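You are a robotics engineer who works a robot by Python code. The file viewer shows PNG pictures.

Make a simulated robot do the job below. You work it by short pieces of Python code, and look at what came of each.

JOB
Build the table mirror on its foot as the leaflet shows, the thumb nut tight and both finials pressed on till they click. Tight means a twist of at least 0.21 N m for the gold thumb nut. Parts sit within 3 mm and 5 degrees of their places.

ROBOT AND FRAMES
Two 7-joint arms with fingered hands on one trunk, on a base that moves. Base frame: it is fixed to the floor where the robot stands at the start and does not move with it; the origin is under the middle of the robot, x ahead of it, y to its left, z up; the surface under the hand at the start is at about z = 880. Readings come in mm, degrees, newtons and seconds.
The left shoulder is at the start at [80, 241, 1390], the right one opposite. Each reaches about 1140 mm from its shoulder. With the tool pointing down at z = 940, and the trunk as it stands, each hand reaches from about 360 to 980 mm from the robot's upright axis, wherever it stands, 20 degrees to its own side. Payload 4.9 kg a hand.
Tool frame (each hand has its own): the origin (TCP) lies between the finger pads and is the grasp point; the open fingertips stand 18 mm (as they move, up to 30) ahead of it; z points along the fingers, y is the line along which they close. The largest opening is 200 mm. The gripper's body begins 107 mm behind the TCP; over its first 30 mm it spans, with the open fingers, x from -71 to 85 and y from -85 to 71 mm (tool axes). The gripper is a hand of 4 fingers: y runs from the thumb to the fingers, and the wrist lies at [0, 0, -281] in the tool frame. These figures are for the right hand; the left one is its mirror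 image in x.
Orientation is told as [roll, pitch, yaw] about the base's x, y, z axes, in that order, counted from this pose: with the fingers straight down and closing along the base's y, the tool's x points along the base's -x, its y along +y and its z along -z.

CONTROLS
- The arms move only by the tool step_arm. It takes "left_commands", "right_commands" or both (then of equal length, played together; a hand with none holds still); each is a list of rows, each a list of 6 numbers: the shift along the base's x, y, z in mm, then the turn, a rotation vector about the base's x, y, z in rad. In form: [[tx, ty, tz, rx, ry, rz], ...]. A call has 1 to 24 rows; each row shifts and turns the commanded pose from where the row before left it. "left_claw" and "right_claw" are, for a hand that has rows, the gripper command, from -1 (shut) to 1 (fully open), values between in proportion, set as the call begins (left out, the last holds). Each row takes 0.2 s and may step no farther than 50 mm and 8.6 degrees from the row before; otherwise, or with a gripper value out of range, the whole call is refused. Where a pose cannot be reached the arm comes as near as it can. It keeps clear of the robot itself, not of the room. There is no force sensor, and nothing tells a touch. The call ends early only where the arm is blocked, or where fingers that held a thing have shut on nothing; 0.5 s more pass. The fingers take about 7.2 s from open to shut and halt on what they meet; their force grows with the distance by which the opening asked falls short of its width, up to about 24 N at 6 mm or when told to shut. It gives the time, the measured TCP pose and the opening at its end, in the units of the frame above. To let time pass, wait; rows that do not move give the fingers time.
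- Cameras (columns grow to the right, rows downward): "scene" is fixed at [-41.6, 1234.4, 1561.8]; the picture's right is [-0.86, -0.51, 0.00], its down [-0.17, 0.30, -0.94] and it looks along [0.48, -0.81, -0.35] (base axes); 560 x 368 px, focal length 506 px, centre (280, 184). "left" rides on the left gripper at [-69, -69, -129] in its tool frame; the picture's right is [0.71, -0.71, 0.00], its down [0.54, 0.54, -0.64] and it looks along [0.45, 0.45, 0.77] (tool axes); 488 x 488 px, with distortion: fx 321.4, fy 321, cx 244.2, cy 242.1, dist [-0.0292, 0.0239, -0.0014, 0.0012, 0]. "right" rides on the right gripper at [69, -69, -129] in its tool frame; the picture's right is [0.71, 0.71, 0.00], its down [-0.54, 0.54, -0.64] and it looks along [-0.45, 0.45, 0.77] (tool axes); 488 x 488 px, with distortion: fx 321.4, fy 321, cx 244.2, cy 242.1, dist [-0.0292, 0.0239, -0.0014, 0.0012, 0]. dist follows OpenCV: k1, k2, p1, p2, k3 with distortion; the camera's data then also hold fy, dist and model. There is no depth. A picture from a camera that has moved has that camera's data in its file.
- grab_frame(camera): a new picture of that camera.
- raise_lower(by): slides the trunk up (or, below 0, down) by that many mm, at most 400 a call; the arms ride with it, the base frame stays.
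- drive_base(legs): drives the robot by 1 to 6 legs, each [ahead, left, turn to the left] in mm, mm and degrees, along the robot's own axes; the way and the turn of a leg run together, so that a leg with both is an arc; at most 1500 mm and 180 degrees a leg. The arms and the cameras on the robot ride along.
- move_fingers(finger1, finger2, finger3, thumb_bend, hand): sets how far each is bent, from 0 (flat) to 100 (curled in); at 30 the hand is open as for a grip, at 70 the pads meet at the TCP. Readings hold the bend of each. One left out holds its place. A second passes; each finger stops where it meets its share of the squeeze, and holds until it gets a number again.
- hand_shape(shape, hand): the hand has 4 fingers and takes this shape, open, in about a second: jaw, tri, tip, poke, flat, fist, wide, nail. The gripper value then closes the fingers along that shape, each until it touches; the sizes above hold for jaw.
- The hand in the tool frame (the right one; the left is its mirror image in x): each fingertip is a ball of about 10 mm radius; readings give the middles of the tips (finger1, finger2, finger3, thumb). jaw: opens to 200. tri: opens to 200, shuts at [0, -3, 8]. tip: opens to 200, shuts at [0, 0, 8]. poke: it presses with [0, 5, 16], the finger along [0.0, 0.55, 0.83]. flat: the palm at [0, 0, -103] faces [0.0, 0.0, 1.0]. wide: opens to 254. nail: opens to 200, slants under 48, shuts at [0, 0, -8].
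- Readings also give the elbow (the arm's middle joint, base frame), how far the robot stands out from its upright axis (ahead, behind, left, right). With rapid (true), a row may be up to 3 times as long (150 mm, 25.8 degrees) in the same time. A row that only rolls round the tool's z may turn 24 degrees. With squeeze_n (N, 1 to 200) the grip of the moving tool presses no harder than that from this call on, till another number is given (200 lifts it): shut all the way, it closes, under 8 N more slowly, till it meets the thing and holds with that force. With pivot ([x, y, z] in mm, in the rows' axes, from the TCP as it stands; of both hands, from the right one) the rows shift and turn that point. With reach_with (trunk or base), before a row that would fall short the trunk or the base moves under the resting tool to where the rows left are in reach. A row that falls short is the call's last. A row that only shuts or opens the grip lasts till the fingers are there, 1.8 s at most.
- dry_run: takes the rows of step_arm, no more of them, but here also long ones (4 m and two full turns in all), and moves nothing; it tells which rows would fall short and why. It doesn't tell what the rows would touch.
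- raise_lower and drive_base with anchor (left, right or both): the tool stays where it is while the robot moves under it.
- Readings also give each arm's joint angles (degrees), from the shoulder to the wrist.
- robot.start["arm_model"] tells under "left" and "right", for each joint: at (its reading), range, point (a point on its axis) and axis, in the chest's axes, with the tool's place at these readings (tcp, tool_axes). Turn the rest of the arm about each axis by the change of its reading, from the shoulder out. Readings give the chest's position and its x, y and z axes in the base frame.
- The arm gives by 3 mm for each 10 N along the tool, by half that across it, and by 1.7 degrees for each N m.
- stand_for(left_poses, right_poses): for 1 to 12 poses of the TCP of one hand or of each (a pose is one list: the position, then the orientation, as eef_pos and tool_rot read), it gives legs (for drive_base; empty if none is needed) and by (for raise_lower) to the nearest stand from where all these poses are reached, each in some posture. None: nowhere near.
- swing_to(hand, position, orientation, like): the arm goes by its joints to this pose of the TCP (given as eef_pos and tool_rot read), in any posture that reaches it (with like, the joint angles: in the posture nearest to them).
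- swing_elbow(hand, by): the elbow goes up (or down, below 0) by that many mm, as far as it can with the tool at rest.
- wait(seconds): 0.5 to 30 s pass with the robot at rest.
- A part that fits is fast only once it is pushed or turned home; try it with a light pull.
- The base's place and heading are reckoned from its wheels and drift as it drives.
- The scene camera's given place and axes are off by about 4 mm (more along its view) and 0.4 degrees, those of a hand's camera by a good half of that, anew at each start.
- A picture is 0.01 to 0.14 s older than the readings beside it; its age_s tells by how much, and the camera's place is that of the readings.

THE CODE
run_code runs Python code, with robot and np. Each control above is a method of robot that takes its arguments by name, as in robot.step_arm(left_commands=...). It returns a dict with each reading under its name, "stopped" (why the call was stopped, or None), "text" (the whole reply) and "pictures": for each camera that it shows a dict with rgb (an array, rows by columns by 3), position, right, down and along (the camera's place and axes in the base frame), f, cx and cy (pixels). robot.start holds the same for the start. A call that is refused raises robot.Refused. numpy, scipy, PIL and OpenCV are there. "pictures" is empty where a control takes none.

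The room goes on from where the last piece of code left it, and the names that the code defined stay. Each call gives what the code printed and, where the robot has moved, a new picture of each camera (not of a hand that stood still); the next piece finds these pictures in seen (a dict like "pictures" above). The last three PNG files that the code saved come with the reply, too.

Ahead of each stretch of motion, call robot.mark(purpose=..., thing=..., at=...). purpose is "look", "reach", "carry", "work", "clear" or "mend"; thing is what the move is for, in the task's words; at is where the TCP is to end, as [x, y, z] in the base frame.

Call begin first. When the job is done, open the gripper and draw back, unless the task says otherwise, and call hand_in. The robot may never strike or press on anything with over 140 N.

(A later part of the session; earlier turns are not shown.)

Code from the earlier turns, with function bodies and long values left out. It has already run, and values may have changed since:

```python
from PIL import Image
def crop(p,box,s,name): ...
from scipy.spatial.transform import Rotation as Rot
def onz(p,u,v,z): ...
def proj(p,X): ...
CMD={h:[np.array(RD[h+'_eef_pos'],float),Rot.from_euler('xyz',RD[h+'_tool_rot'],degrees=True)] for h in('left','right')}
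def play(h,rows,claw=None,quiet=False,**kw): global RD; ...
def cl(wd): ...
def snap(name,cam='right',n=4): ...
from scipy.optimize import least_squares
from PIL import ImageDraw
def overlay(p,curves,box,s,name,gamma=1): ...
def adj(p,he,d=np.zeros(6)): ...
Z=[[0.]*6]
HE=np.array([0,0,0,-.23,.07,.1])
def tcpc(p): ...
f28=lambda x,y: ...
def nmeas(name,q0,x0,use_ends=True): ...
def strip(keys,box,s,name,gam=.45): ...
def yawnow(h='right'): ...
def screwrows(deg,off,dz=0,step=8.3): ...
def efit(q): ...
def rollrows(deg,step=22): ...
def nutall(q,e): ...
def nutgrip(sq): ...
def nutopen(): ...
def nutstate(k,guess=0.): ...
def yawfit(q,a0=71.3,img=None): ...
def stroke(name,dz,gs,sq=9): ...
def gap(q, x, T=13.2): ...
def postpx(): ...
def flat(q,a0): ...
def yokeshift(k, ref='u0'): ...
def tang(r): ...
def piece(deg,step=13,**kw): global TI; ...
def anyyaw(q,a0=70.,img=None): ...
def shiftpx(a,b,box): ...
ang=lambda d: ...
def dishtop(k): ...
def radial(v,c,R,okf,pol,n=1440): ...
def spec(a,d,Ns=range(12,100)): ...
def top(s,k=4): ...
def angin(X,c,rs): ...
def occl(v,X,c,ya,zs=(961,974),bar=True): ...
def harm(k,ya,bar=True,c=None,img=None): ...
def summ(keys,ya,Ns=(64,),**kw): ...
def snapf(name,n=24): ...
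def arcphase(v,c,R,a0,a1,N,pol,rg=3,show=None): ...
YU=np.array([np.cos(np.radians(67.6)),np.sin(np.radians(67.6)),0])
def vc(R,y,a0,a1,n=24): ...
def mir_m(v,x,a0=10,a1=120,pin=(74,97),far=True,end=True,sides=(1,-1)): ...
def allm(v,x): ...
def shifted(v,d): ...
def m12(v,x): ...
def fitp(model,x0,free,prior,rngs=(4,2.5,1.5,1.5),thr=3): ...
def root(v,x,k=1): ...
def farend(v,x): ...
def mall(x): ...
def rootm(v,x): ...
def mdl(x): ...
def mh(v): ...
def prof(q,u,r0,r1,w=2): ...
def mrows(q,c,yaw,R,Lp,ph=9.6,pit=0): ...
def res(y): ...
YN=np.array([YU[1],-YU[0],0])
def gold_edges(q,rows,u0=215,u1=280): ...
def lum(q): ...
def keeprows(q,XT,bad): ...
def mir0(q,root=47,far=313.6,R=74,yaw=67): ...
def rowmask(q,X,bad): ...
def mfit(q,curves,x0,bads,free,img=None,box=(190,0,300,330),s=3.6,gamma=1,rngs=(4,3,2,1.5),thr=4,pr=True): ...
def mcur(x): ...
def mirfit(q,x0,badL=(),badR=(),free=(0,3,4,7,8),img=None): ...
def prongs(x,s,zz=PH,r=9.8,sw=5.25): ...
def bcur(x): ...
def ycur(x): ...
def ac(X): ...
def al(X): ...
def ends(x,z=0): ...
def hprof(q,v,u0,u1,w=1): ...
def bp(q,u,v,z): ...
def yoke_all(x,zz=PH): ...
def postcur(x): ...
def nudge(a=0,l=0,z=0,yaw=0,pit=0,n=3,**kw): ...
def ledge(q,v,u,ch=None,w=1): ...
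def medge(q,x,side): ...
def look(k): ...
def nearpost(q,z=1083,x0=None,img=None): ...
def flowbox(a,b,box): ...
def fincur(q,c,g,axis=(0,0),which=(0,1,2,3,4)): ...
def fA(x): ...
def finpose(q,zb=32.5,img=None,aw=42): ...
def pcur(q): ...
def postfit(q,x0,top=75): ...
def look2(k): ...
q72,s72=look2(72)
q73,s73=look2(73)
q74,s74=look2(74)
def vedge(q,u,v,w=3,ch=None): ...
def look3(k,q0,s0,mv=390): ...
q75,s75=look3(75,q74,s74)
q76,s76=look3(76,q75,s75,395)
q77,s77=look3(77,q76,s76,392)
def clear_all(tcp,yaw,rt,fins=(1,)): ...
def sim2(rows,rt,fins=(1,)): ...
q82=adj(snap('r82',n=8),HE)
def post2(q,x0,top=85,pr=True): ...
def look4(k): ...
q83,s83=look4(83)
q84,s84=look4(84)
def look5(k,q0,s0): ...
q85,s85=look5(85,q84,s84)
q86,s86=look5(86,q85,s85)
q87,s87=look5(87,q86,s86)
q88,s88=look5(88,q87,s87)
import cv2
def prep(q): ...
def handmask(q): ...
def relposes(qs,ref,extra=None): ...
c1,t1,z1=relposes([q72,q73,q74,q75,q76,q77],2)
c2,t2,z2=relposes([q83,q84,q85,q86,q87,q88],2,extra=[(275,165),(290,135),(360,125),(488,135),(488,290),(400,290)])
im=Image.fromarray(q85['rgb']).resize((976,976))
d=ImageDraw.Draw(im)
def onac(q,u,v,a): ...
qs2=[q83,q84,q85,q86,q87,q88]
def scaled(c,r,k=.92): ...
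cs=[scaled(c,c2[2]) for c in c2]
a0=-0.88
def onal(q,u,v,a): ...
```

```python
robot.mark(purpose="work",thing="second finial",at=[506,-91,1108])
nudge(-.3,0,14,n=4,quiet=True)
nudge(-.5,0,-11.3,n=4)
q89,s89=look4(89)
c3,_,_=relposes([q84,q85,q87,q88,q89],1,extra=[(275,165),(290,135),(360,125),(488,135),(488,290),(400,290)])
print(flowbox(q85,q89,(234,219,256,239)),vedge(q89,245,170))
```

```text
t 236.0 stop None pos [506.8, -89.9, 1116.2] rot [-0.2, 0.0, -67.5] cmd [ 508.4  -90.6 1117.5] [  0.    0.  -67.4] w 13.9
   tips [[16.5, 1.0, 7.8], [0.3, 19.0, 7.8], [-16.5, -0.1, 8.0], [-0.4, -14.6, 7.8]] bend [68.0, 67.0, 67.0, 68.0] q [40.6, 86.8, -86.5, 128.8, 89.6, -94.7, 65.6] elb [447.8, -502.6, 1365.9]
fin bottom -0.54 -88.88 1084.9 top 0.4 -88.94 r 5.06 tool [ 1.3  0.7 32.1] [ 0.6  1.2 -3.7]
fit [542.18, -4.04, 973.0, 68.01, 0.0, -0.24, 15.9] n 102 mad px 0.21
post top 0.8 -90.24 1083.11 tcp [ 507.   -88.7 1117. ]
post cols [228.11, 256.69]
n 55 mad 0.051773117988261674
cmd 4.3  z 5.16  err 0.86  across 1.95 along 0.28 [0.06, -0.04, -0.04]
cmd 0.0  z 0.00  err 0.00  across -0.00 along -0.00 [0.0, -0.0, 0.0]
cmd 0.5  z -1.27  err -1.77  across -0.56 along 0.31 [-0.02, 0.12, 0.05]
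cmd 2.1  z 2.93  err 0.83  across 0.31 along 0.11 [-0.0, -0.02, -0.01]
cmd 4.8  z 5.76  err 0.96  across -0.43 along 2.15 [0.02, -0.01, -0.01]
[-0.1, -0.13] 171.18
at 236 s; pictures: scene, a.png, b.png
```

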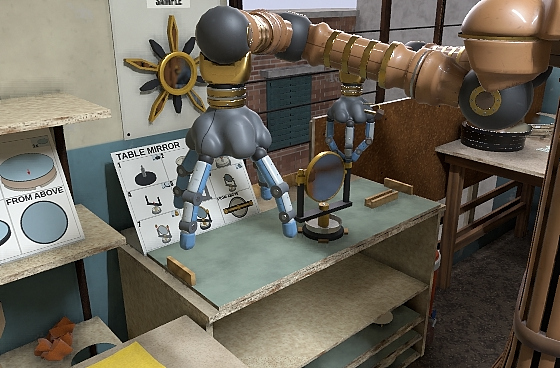

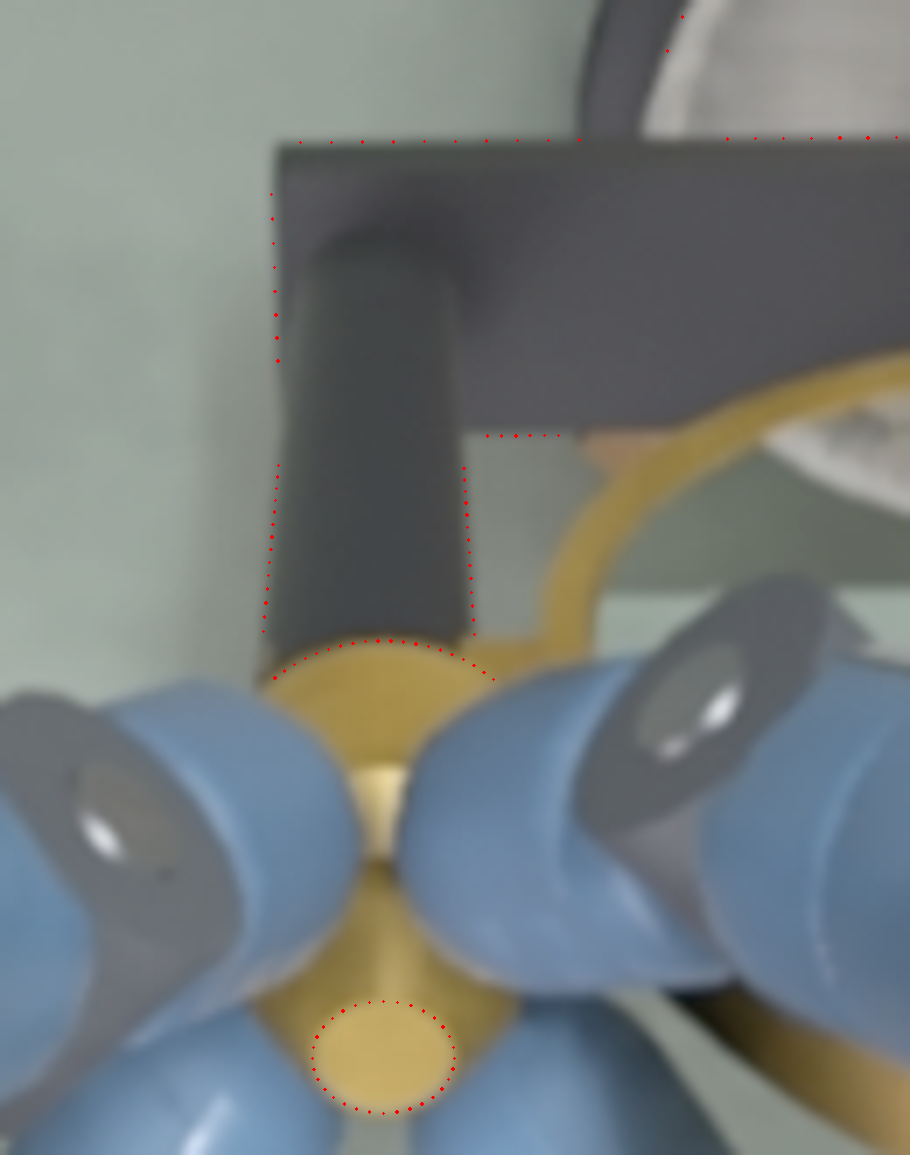

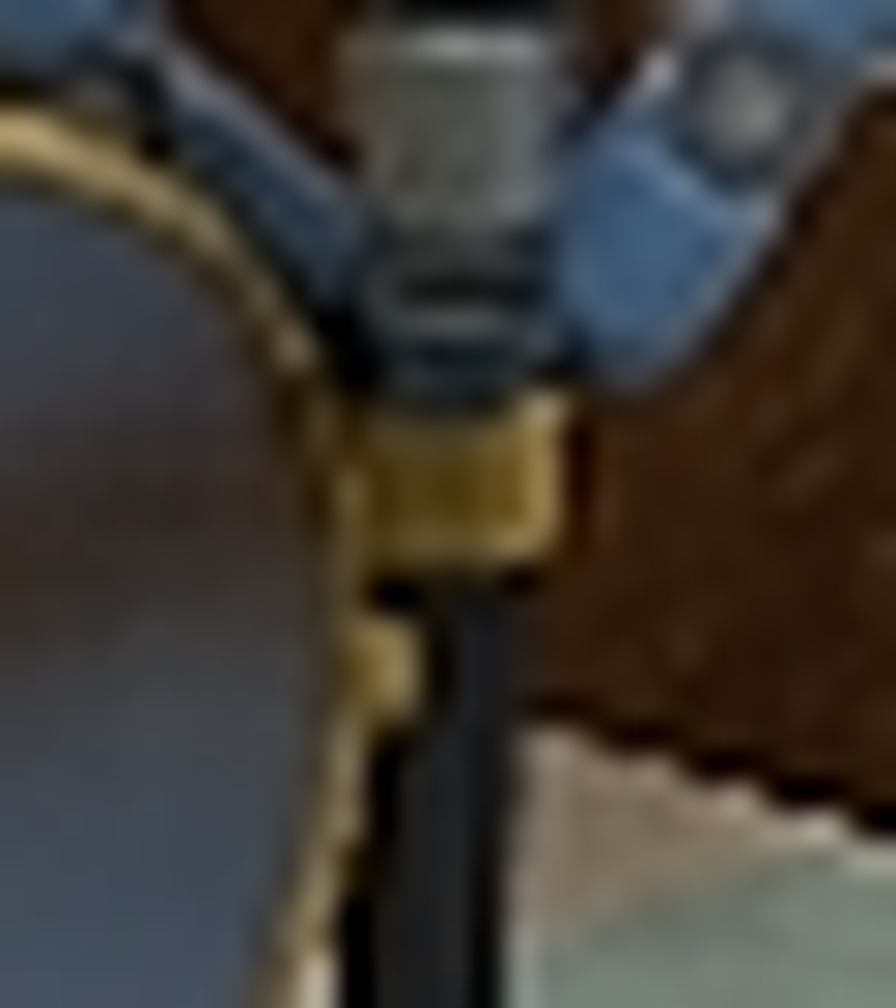

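```python
nudge(0,-1.3,-.5,n=2)
q90,s90=look4(90)
EX=[(275,165),(290,135),(360,125),(488,135),(488,290),(400,290)]
c3,_,_=relposes([q84,q85,q87,q89,q90],1,extra=EX)
print(flowbox(q89,q90,(234,219,256,239)),vedge(q90,245,170))
```

```text
t 236.7 stop None pos [505.7, -90.9, 1116.3] rot [-0.2, 0.0, -67.5] cmd [ 507.9  -91.8 1117. ] [  0.    0.  -67.4] w 13.9
   tips [[16.5, 1.0, 7.8], [0.3, 19.0, 7.8], [-16.5, -0.1, 8.0], [-0.4, -14.6, 7.8]] bend [68.0, 67.0, 67.0, 68.0] q [40.9, 86.8, -86.5, 129.0, 89.5, -94.7, 65.5] elb [445.4, -503.3, 1366.2]
fin bottom -0.83 -91.14 1084.5 top 0.09 -91.2 r 5.06 tool [ 1.1  0.4 32.1] [ 0.4  0.9 -3.7]
fit [541.52, -4.59, 973.0, 67.97, 0.0, -0.15, 15.9] n 102 mad px 0.20
post top 0.34 -90.83 1083.25 tcp [ 506.1  -90.4 1116.6]
post cols [230.63, 259.09]
n 54 mad 0.058559115602236034
cmd 4.3  z 5.21  err 0.91  across 1.79 along 0.22 [0.06, -0.08, -0.04]
cmd 0.0  z 0.00  err 0.00  across -0.00 along -0.00 [0.0, -0.0, 0.0]
cmd 0.5  z -1.25  err -1.75  across -0.54 along 0.28 [-0.01, 0.12, 0.05]
cmd 4.8  z 5.81  err 1.01  across -0.60 along 1.99 [0.04, -0.06, -0.01]
cmd 4.3  z 5.20  err 0.90  across -0.44 along 0.12 [-0.01, -0.05, -0.01]
[-0.01, 0.01] 171.17
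at 237 s; pictures: scene, a.png, b.png
```

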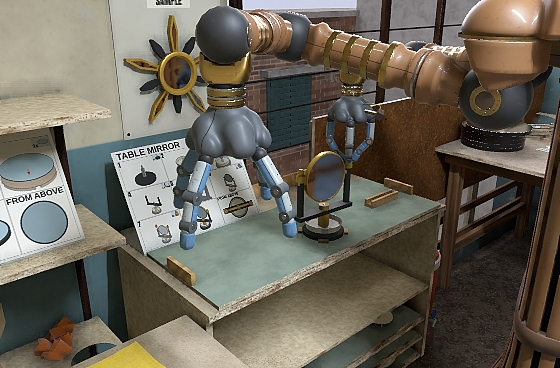

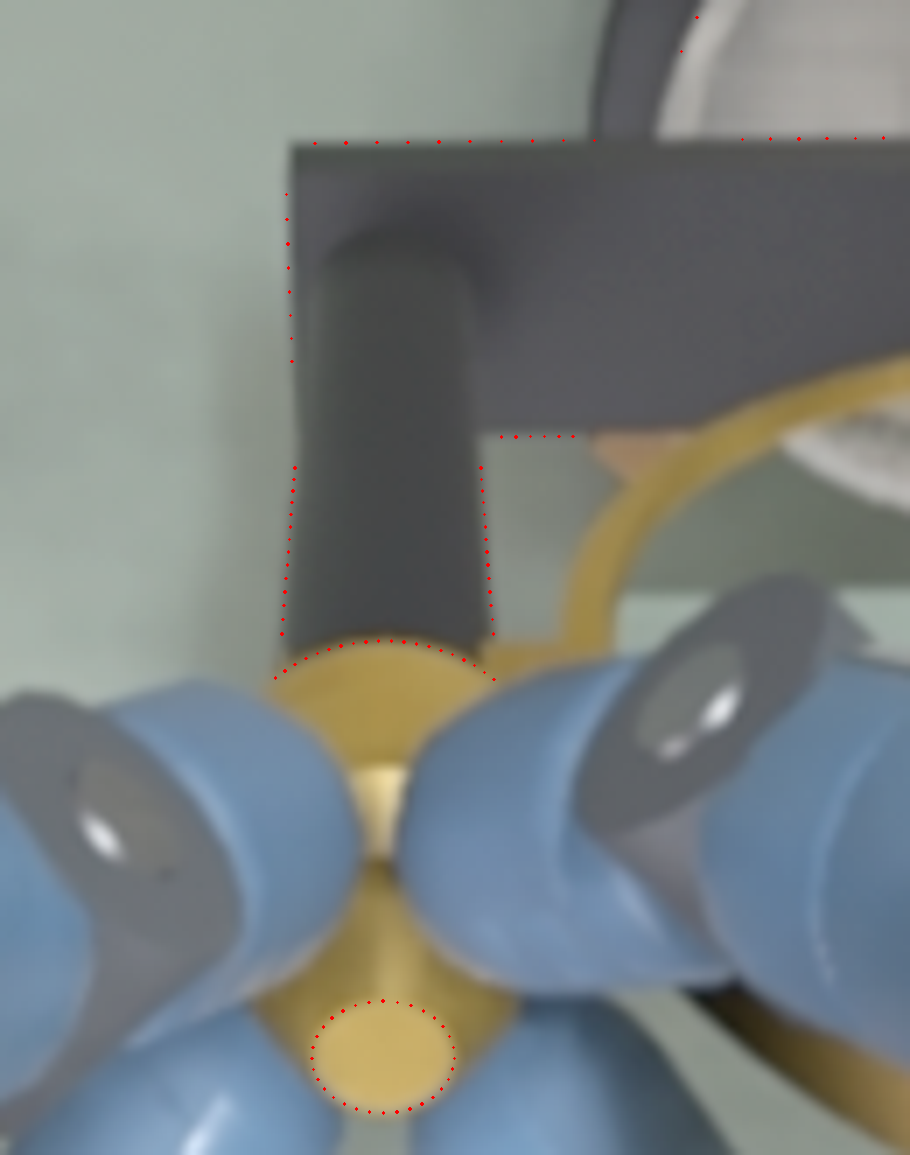

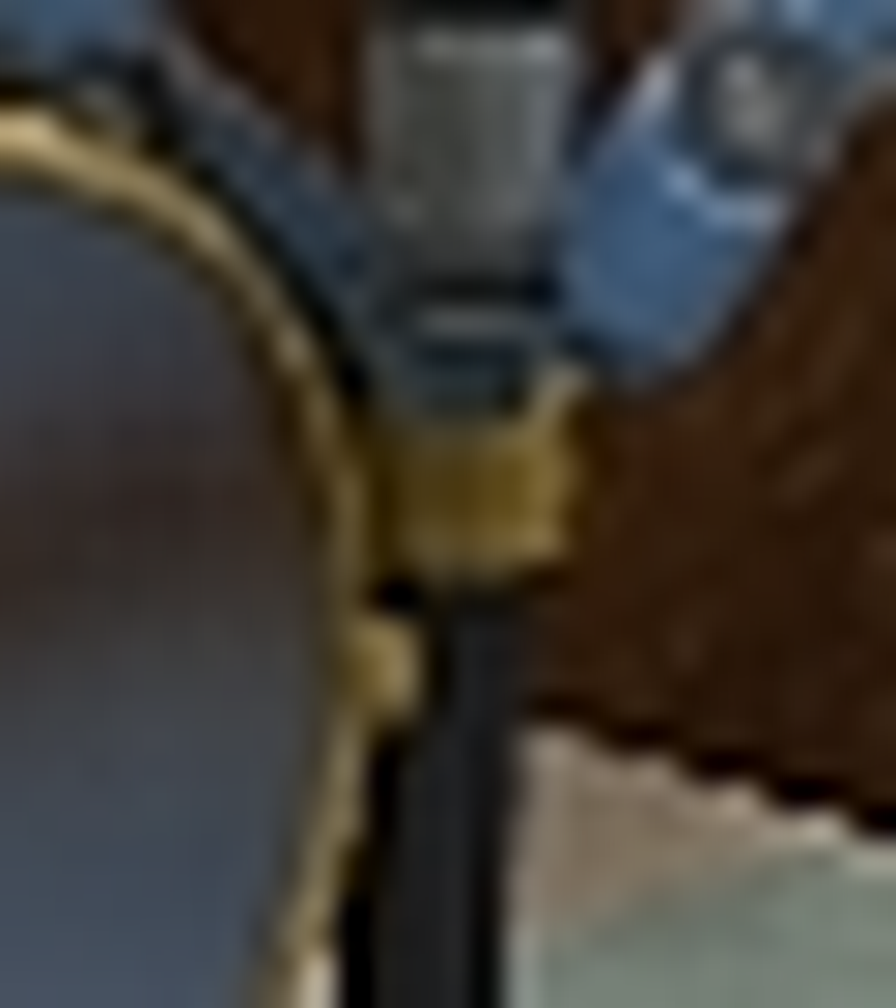

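```python
nudge(.1,.1,-5.3,n=4)
q91,s91=look5(91,q90,s90)
c3,_,_=relposes([q90,q85,q86,q87,q91],1,extra=EX)
```

```text
t 237.7 stop None pos [505.6, -92.4, 1112.8] rot [-0.2, 0.0, -67.5] cmd [ 508.   -91.7 1111.7] [  0.    0.  -67.4] w 13.9
   tips [[16.5, 1.0, 7.8], [0.3, 19.0, 7.8], [-16.5, -0.1, 8.0], [-0.4, -14.6, 7.8]] bend [68.0, 67.0, 67.0, 68.0] q [41.0, 86.5, -87.0, 129.0, 89.0, -94.5, 65.4] elb [442.5, -505.3, 1360.7]
cmd dz -5.3 z err 0.7 bar [0.55, 1.13] mirror rim [1.51, 1.78] fintop [-0.02, 0.03] finbot 171.17 171.02 post cols [231.2, 259.91]
scene: fingers [-0.19, 1.38] palm [-0.27, 1.45] other finial [0.05, 0.06] bar [-0.05, 0.01]
n 61 mad 0.07044694739508373
cmd 4.3  z 4.68  err 0.38  across 0.09 along 0.20 [0.03, 0.06, -0.01]
cmd 0.0  z -0.00  err -0.00  across -0.00 along -0.00 [0.0, -0.0, 0.0]
cmd -9.7  z -2.88  err 6.82  across -1.40 along 0.58 [-0.09, -0.2, 0.02]
cmd 0.5  z -1.18  err -1.68  across -0.66 along 0.21 [-0.01, 0.09, 0.04]
cmd -1.0  z 0.14  err 1.14  across 0.43 along -0.32 [-0.01, 0.02, 0.01]
at 238 s; pictures: scene, right, a.png, b.png
```

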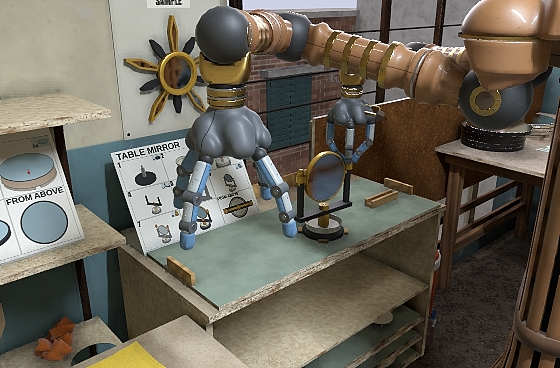

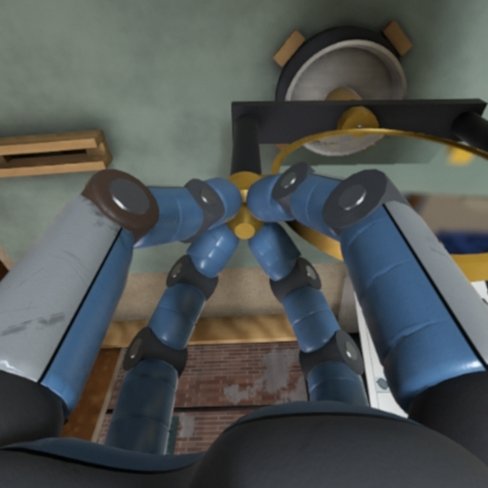

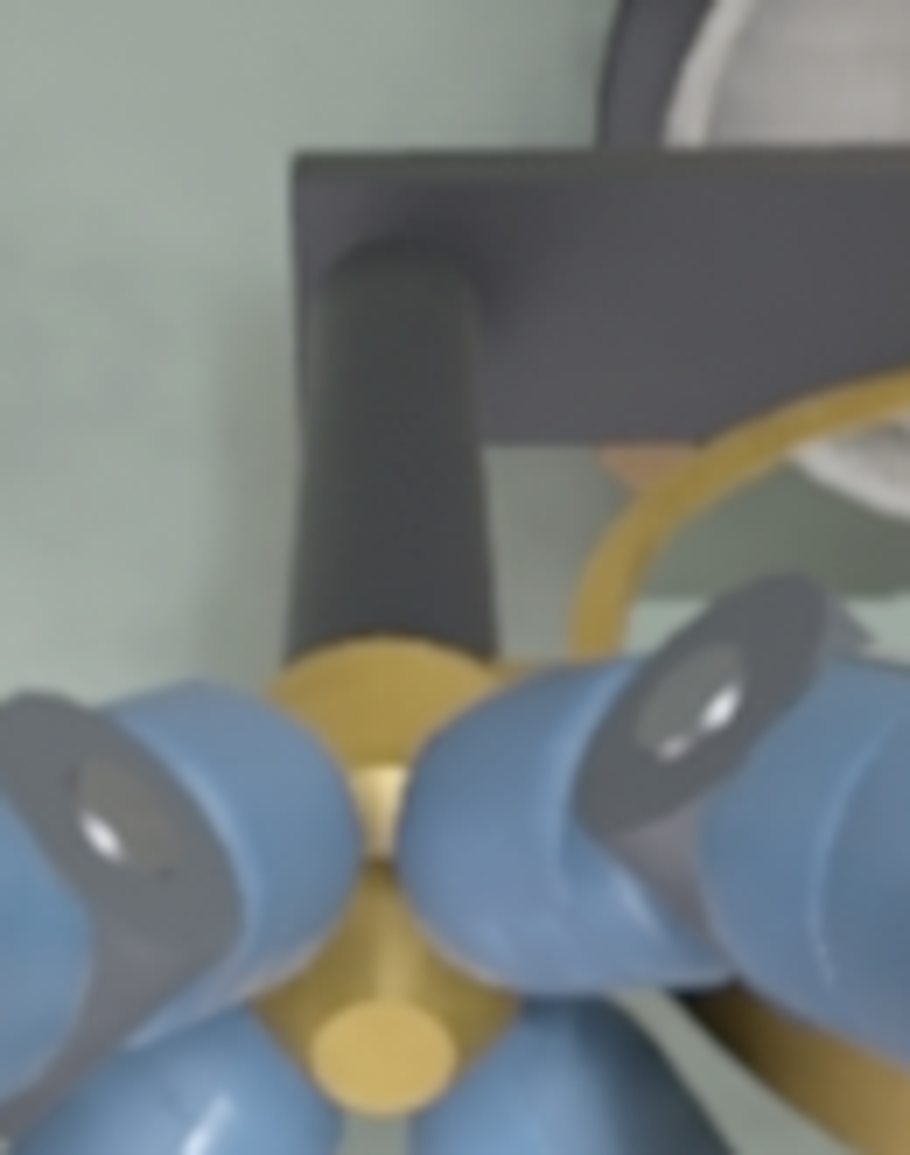

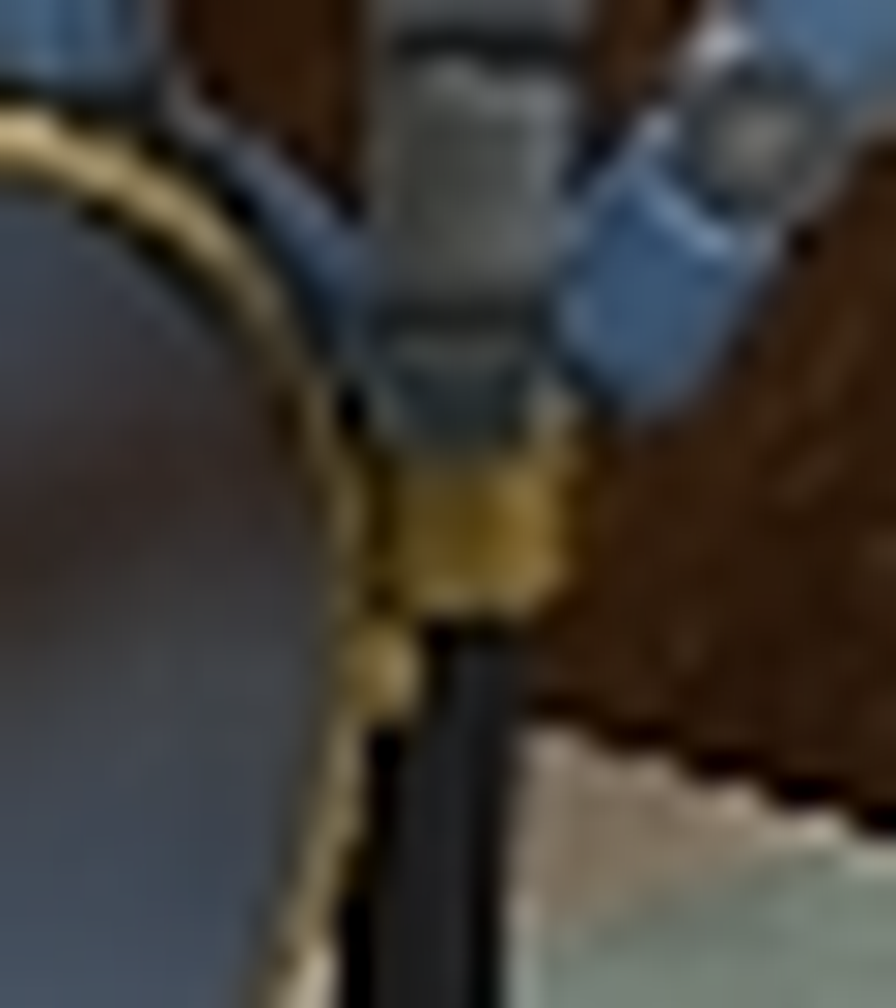

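```python
nudge(0,.3,-10.3,n=7)
q92,s92=look5(92,q91,s91)
c3,_,_=relposes([q90,q85,q86,q87,q91,q92],1,extra=EX)
```

```text
t 239.3 stop None pos [505.7, -93.0, 1108.9] rot [0.1, 0.1, -67.5] cmd [ 508.1  -91.4 1101.4] [  0.    0.  -67.4] w 14.3
   tips [[15.8, -0.5, 6.9], [0.3, 19.0, 7.8], [-15.7, 0.3, 6.9], [-0.4, -14.6, 7.8]] bend [68.0, 67.0, 68.0, 68.0] q [41.0, 86.1, -87.4, 128.9, 88.3, -94.4, 65.2] elb [443.1, -503.5, 1363.3]
cmd dz -10.3 z err 8.4 bar [-0.76, 1.3] mirror rim [0.51, 1.46] fintop [0.07, 1.68] finbot 171.02 172.41 post cols [230.38, 258.89]
scene: fingers [-0.02, 1.29] palm [-0.07, 1.17] other finial [0.03, -0.05] bar [-0.02, -0.01]
n 57 mad 0.06895096715174986
cmd 4.3  z 4.60  err 0.30  across -0.08 along 0.25 [-0.01, 0.04, -0.0]
cmd 0.0  z -0.00  err -0.00  across -0.00 along -0.00 [0.0, -0.0, 0.0]
cmd -9.7  z -3.00  err 6.70  across -1.18 along 0.40 [-0.03, -0.2, 0.01]
cmd 0.5  z -1.15  err -1.65  across -0.62 along 0.15 [0.01, 0.09, 0.04]
cmd -1.0  z 0.20  err 1.20  across 0.38 along -0.27 [-0.02, 0.02, 0.01]
cmd -11.3  z -3.59  err 7.71  across -0.20 along 0.10 [-0.0, -0.25, 0.02]
at 239 s; pictures: scene, right, a.png, b.png
```

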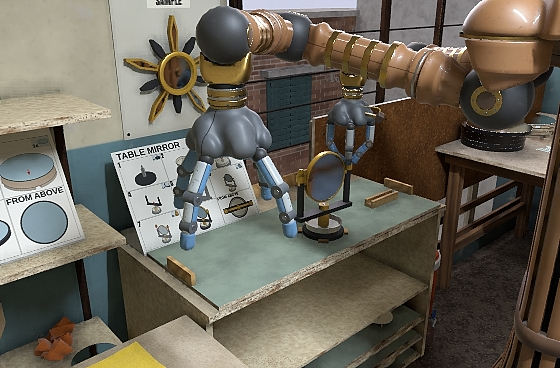

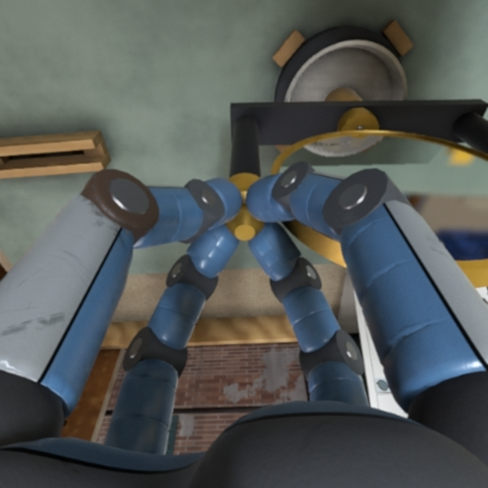

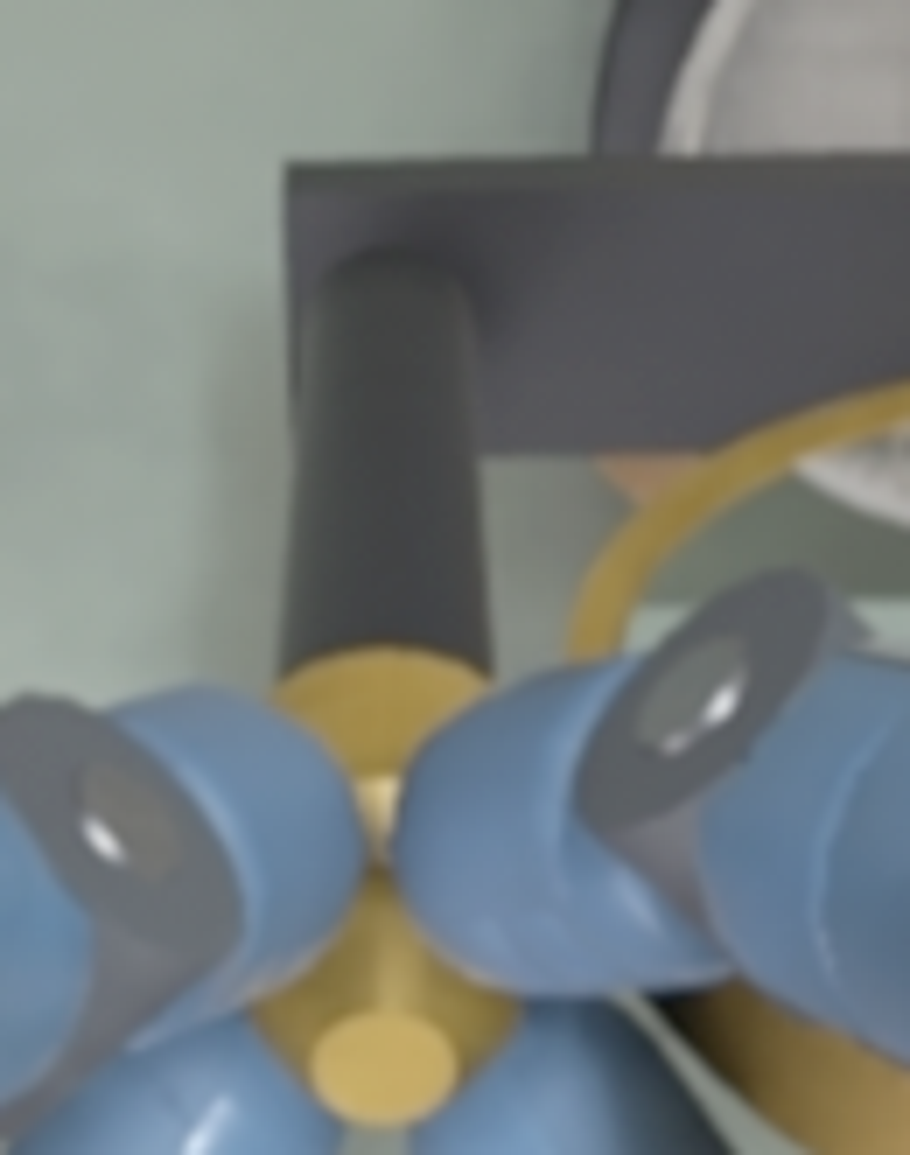

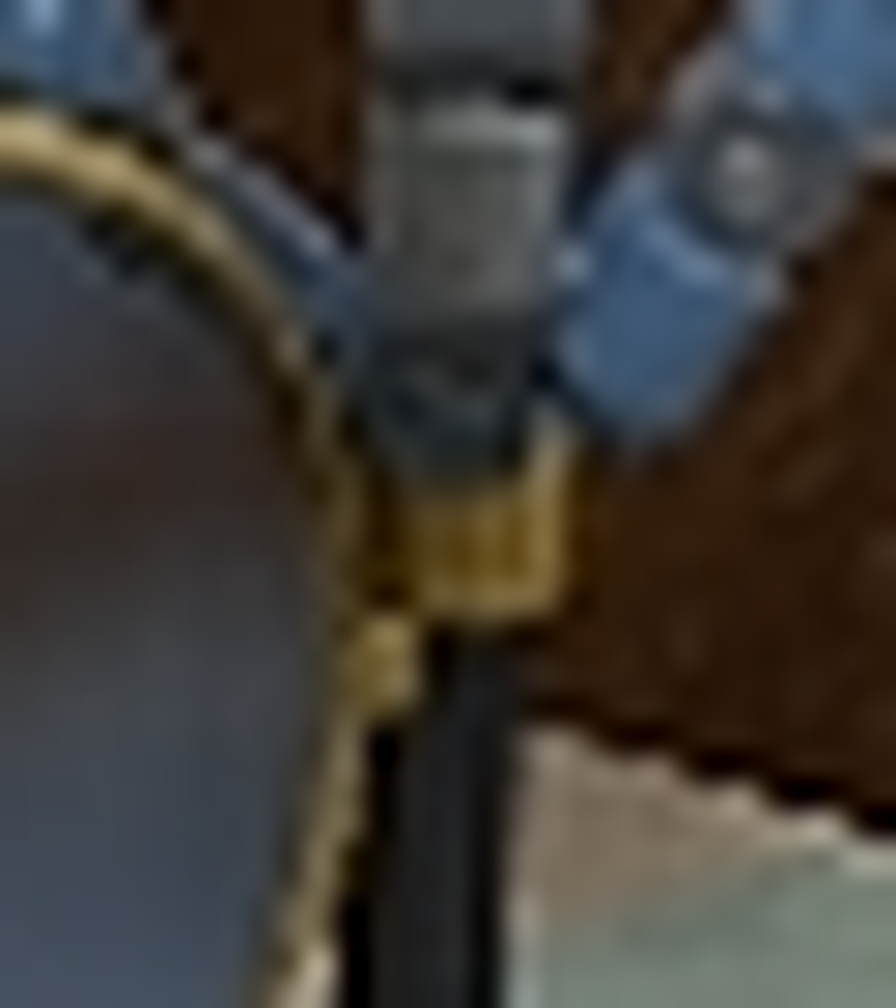

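```python
def barline(q):
    o=[]
    for u in(240,255,300,440,455):
        a=lum(q)['rgb'][88:108,u-3:u+4,0].mean(1);v=88+np.argmin(np.gradient(a));o.append(vedge(q,u,v))
    return o,round(np.degrees(np.arctan2((o[3]+o[4]-o[0]-o[1])/2,200)),3)
def railline(q):
    return [vedge(q,u,v) for u,v in((30,136),(90,131))]
for n_,q in dict(q82=q82,q83=q83,q84=q84,q85=q85,q86=q86,q87=q87,q88=q88,q89=q89,q90=q90,q91=q91,q92=q92).items(): print(n_,barline(q),q['rpy'].round(2).tolist())
A=q85['rgb'].astype(float);B=q91['rgb'].astype(float)
for nm,bx in dict(cleatL=(272,28,303,62),cleatR=(384,19,412,55),wood=(60,125,118,168),wall=(190,350,320,395),footL=(268,66,284,98),dishtop=(315,20,375,48),dishR=(390,60,412,98),nut=(336,104,380,128),barL=(228,96,240,110),barR=(465,94,487,112),leaflet=(352,300,385,395)).items(): print(nm,flowbox(q85,q91,bx))
im=Image.new('RGB',(1300,1300));im.paste(Image.fromarray(q85['rgb']).crop((228,10,488,140)).resize((1300,650),Image.BICUBIC),(0,0));im.paste(Image.fromarray(q91['rgb']).crop((228,10,488,140)).resize((1300,650),Image.BICUBIC),(0,650));im.save('a.png')
```

```text
q82 ([91.77, 91.63, 91.65, 91.54, 91.47], np.float64(-0.056)) [-0.3, 0.1, -67.5]
q83 ([95.84, 95.73, 95.81, 95.48, 95.44], np.float64(-0.093)) [-0.1, 0.0, -67.4]
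q84 ([96.64, 96.65, 96.53, 96.02, 95.97], np.float64(-0.186)) [-0.1, 0.0, -67.4]
q85 ([100.38, 100.21, 100.03, 99.62, 99.59], np.float64(-0.198)) [-0.1, 0.0, -67.4]
q86 ([102.16, 102.03, 101.89, 101.17, 101.15], np.float64(-0.268)) [0.1, 0.0, -67.6]
q87 ([101.95, 101.88, 101.77, 101.16, 100.95], np.float64(-0.246)) [-0.3, 0.1, -67.5]
q88 ([99.73, 99.51, 99.2, 97.93, 97.8], np.float64(-0.503)) [-0.2, 0.0, -67.5]
q89 ([99.74, 99.51, 99.15, 97.75, 97.74], np.float64(-0.539)) [-0.2, 0.0, -67.5]
q90 ([99.84, 99.65, 99.24, 97.91, 97.79], np.float64(-0.543)) [-0.2, 0.0, -67.5]
q91 ([100.99, 100.74, 100.13, 98.69, 98.53], np.float64(-0.646)) [-0.2, 0.0, -67.5]
q92 ([102.32, 101.91, 101.29, 99.43, 99.27], np.float64(-0.792)) [0.1, 0.1, -67.5]
cleatL [0.45, -0.45]
cleatR [0.58, -0.33]
wood [0.37, -0.43]
wall [0.15, 0.04]
footL [0.38, -0.52]
dishtop [0.43, -0.35]
dishR [0.32, -0.63]
nut [0.51, -0.39]
barL [0.16, 0.61]
barR [1.0, -1.0]
leaflet [0.27, 0.21]
at 239 s; pictures: a.png
```

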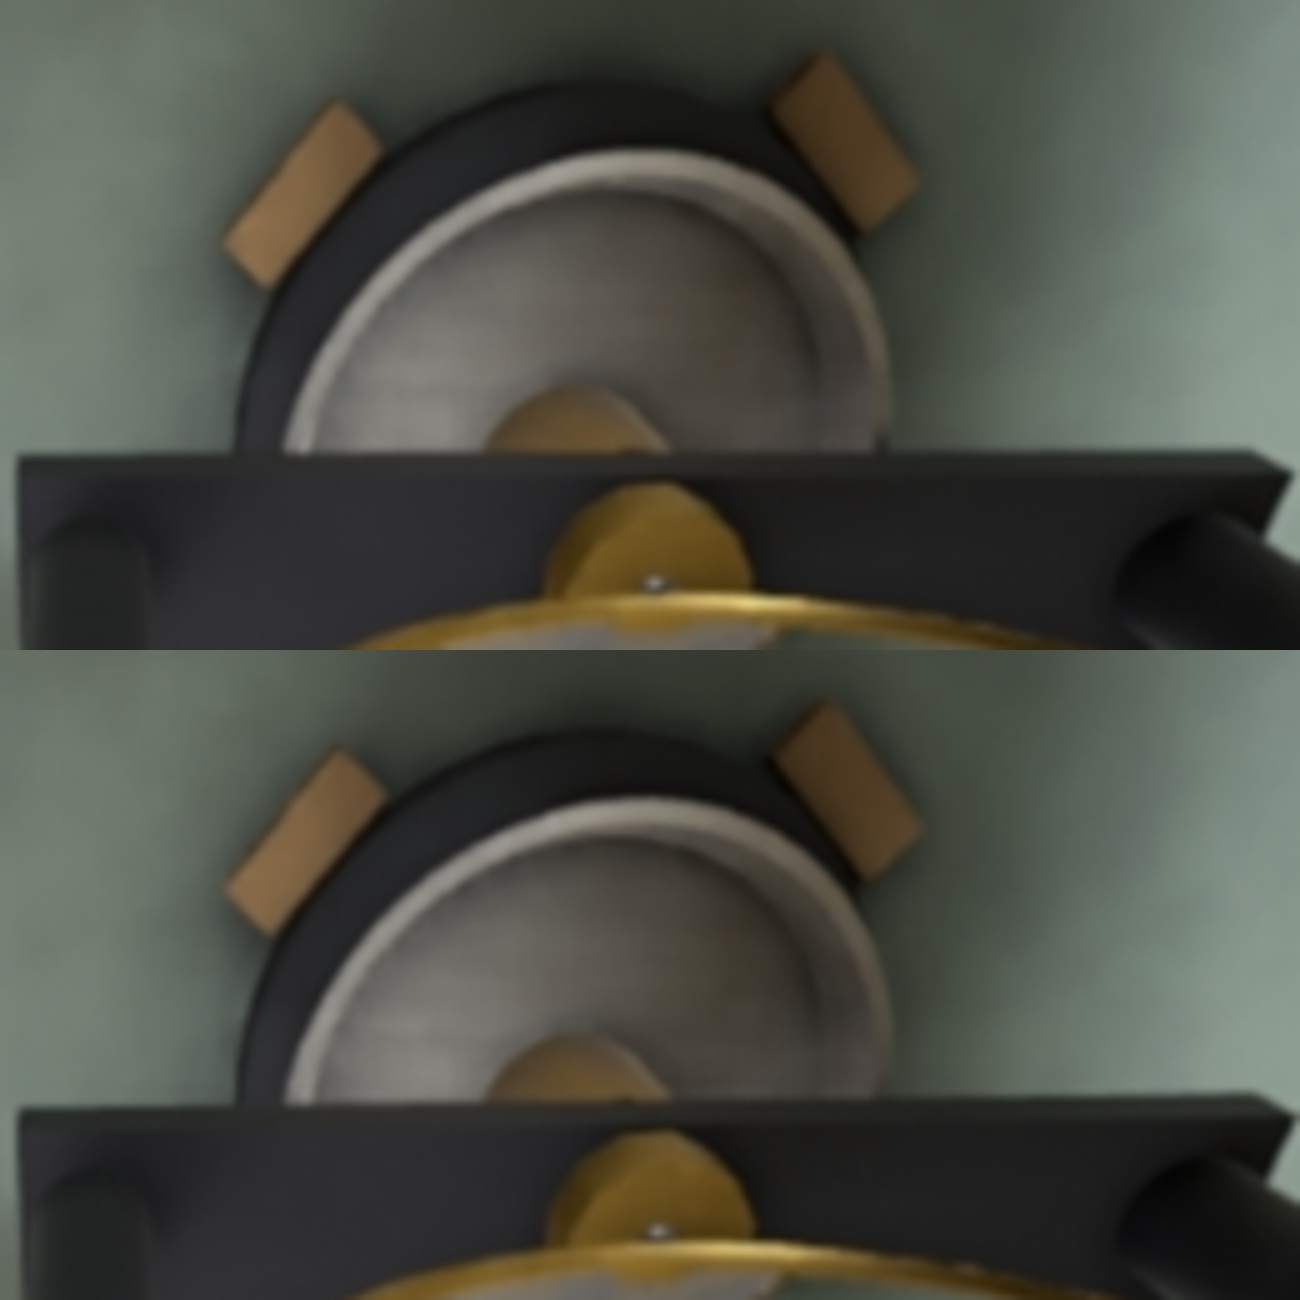

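```python
nudge(0,0,1112.8-CMD['right'][0][2],n=7)
q93,s93=look5(93,q92,s92)
c3,_,_=relposes([q90,q85,q86,q87,q88,q91,q92,q93],1,extra=[(225,170),(225,92),(488,92),(488,290),(400,290)])
print([ (flowbox(q91,q,(234,219,256,239)),vedge(q,245,170)) for q in(q87,q88,q91,q92,q93)],barline(q93),'palm vs 87',flowbox(s87,s93,(334,96,372,122)),flowbox(s87,s93,(350,140,376,162)))
```

```text
t 240.8 stop None pos [506.8, -91.6, 1110.7] rot [-0.1, 0.1, -67.5] cmd [ 508.1  -91.4 1112.8] [  0.    0.  -67.4] w 14.2
   tips [[15.4, -0.2, 6.9], [0.3, 19.0, 7.8], [-17.4, 0.3, 8.7], [-0.1, -15.5, 8.5]] bend [68.0, 67.0, 67.0, 68.0] q [40.9, 86.2, -87.0, 129.1, 88.8, -94.7, 65.5] elb [442.3, -504.0, 1360.4]
cmd dz 11.4 z err -1.8 bar [0.23, 0.05] mirror rim [-0.27, -0.35] fintop [-0.01, -2.02] finbot 172.41 171.24 post cols [230.6, 258.99]
scene: fingers [0.03, -0.54] palm [-0.12, -0.62] other finial [-0.01, 0.0] bar [-0.01, -0.01]
n 56 mad 0.05028466728574077
cmd 4.3  z 4.09  err -0.21  across 0.17 along 0.29 [-0.05, 0.12, 0.02]
cmd 0.0  z -0.00  err -0.00  across -0.00 along -0.00 [0.0, -0.0, 0.0]
cmd -9.7  z -2.24  err 7.46  across -1.07 along -0.21 [0.11, -0.29, -0.04]
cmd 0.5  z -0.98  err -1.48  across -0.52 along -0.07 [0.05, 0.07, 0.02]
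cmd 2.1  z 2.41  err 0.31  across 0.46 along 0.20 [-0.02, 0.06, 0.0]
cmd -1.0  z 0.25  err 1.25  across 0.36 along -0.24 [-0.03, 0.04, 0.02]
cmd -11.3  z -2.71  err 8.59  across -0.17 along -0.61 [0.15, -0.35, -0.02]
cmd 0.1  z -1.28  err -1.38  across -0.03 along -0.18 [0.02, -0.07, -0.02]
[([0.1, -1.35], 170.3), ([0.06, -0.55], 170.89), ([0.0, 0.0], 171.02), ([0.07, 1.68], 172.41), ([0.05, -0.32], 171.24)] ([102.4, 101.98, 101.44, 99.43, 99.3], np.float64(-0.809)) palm vs 87 [-0.01, 0.09] [-0.08, 0.04]
at 241 s; pictures: scene, a.png, b.png
```

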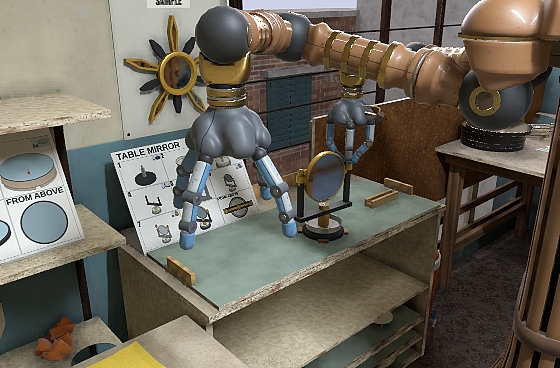

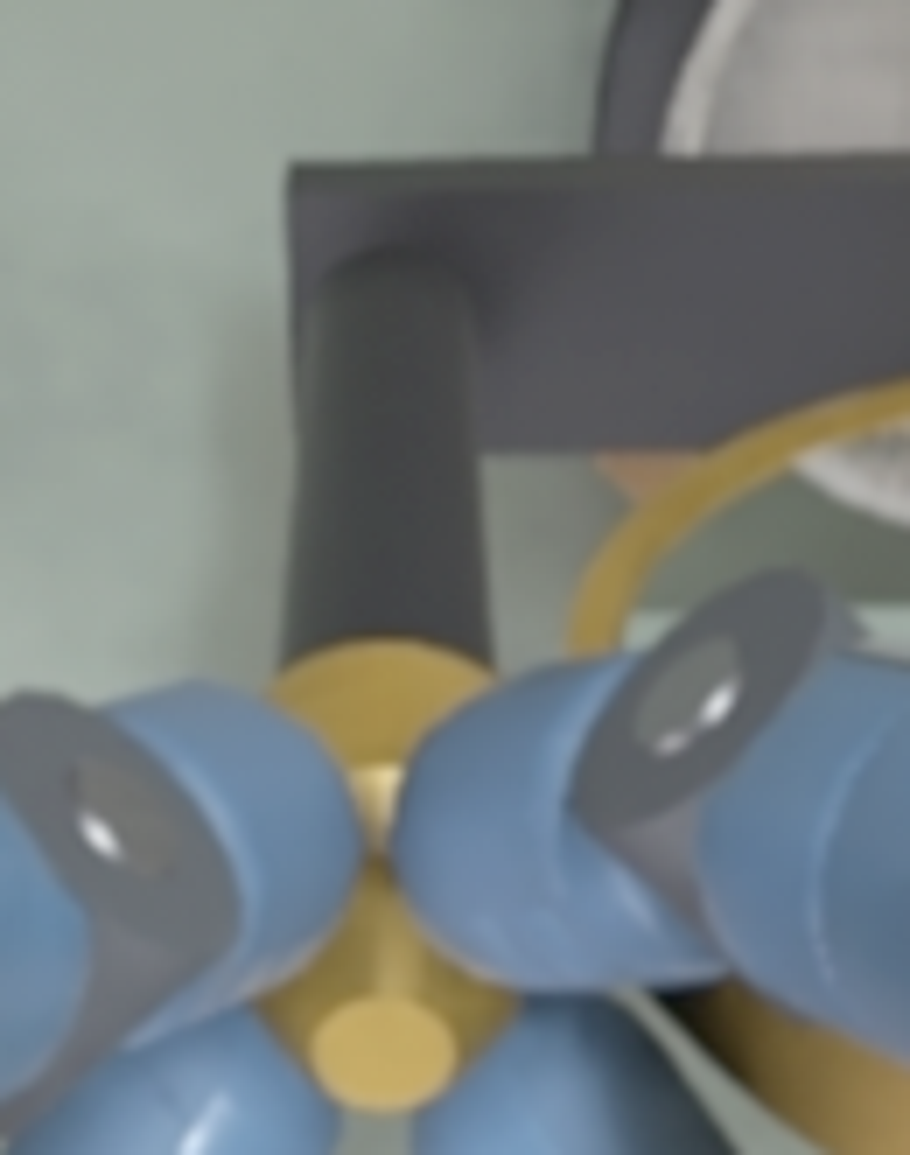

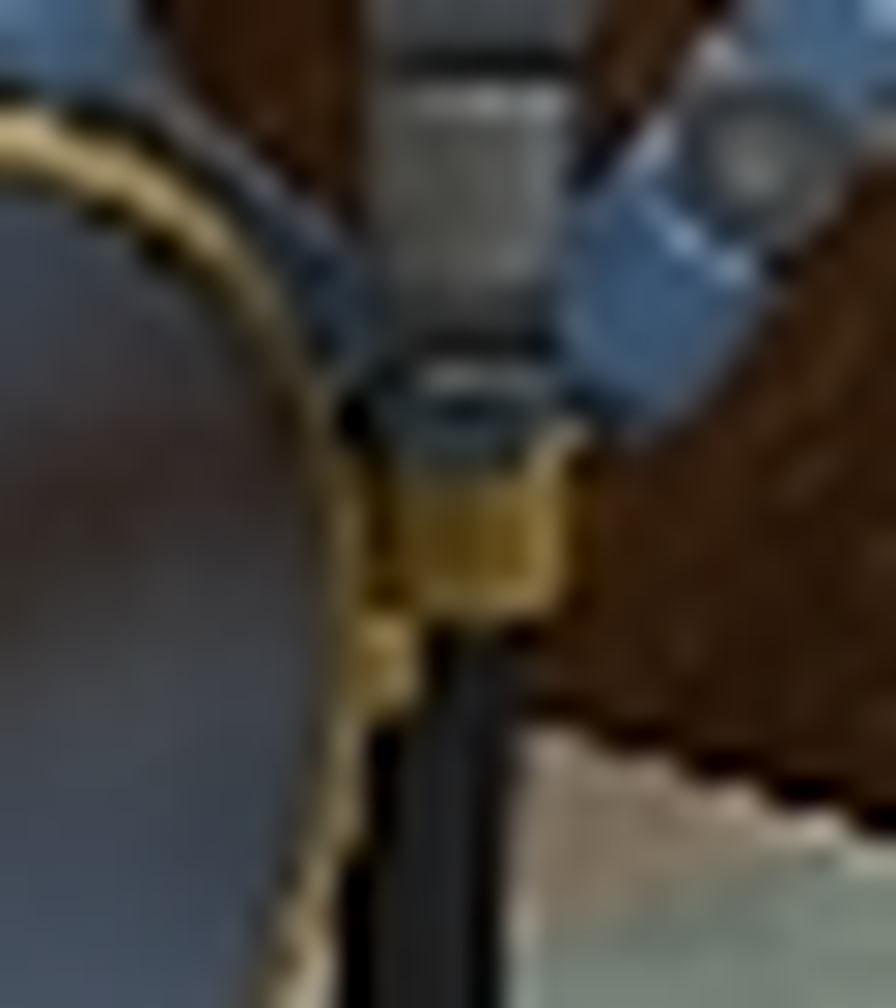

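```python
robot.mark(purpose="clear",thing="second finial",at=[430,-120,1230])
play('right',Z+Z+Z,claw=cl(40))
q94=adj(snap('r94',n=8),HE);s94=snap('s94','scene',10)
print('palm',flowbox(s93,s94,(334,96,372,116)),'wrist',flowbox(s93,s94,(340,78,362,98)))
for nm,bx in dict(cleatL=(272,28,303,62),wood=(0,125,50,150),wall=(190,350,320,395),bar=(225,90,300,115),fintop=(234,219,256,239)).items(): print(nm,flowbox(q93,q94,bx))
print(vedge(q94,245,170),barline(q94))
overlay(q94,[],(190,80,320,260),6.5,'a.png',.65);crop(s94,(332,148,364,184),28,'b.png')
```

```text
t 242.6 stop None pos [506.4, -91.8, 1112.8] rot [-0.1, 0.1, -67.5] cmd [ 508.1  -91.4 1112.8] [  0.    0.  -67.4] w 40.6
   tips [[30.4, 0.2, 8.1], [0.2, 30.8, 7.1], [-28.7, 0.3, 8.2], [0.2, -30.3, 7.8]] bend [62.0, 62.0, 62.0, 62.0] q [40.9, 86.3, -86.8, 129.1, 89.0, -94.8, 65.5] elb [445.5, -504.0, 1362.8]
palm [0.37, -0.63] wrist [0.28, 0.14]
cleatL [0.15, 0.2]
wood [0.0, -1.0]
wall [0.33, -0.04]
bar [0.53, -0.48]
fintop [1.03, -2.31]
169.92 ([101.91, 101.7, 100.79, 99.19, 98.85], np.float64(-0.798))
at 243 s; pictures: scene, right, a.png, b.png
```

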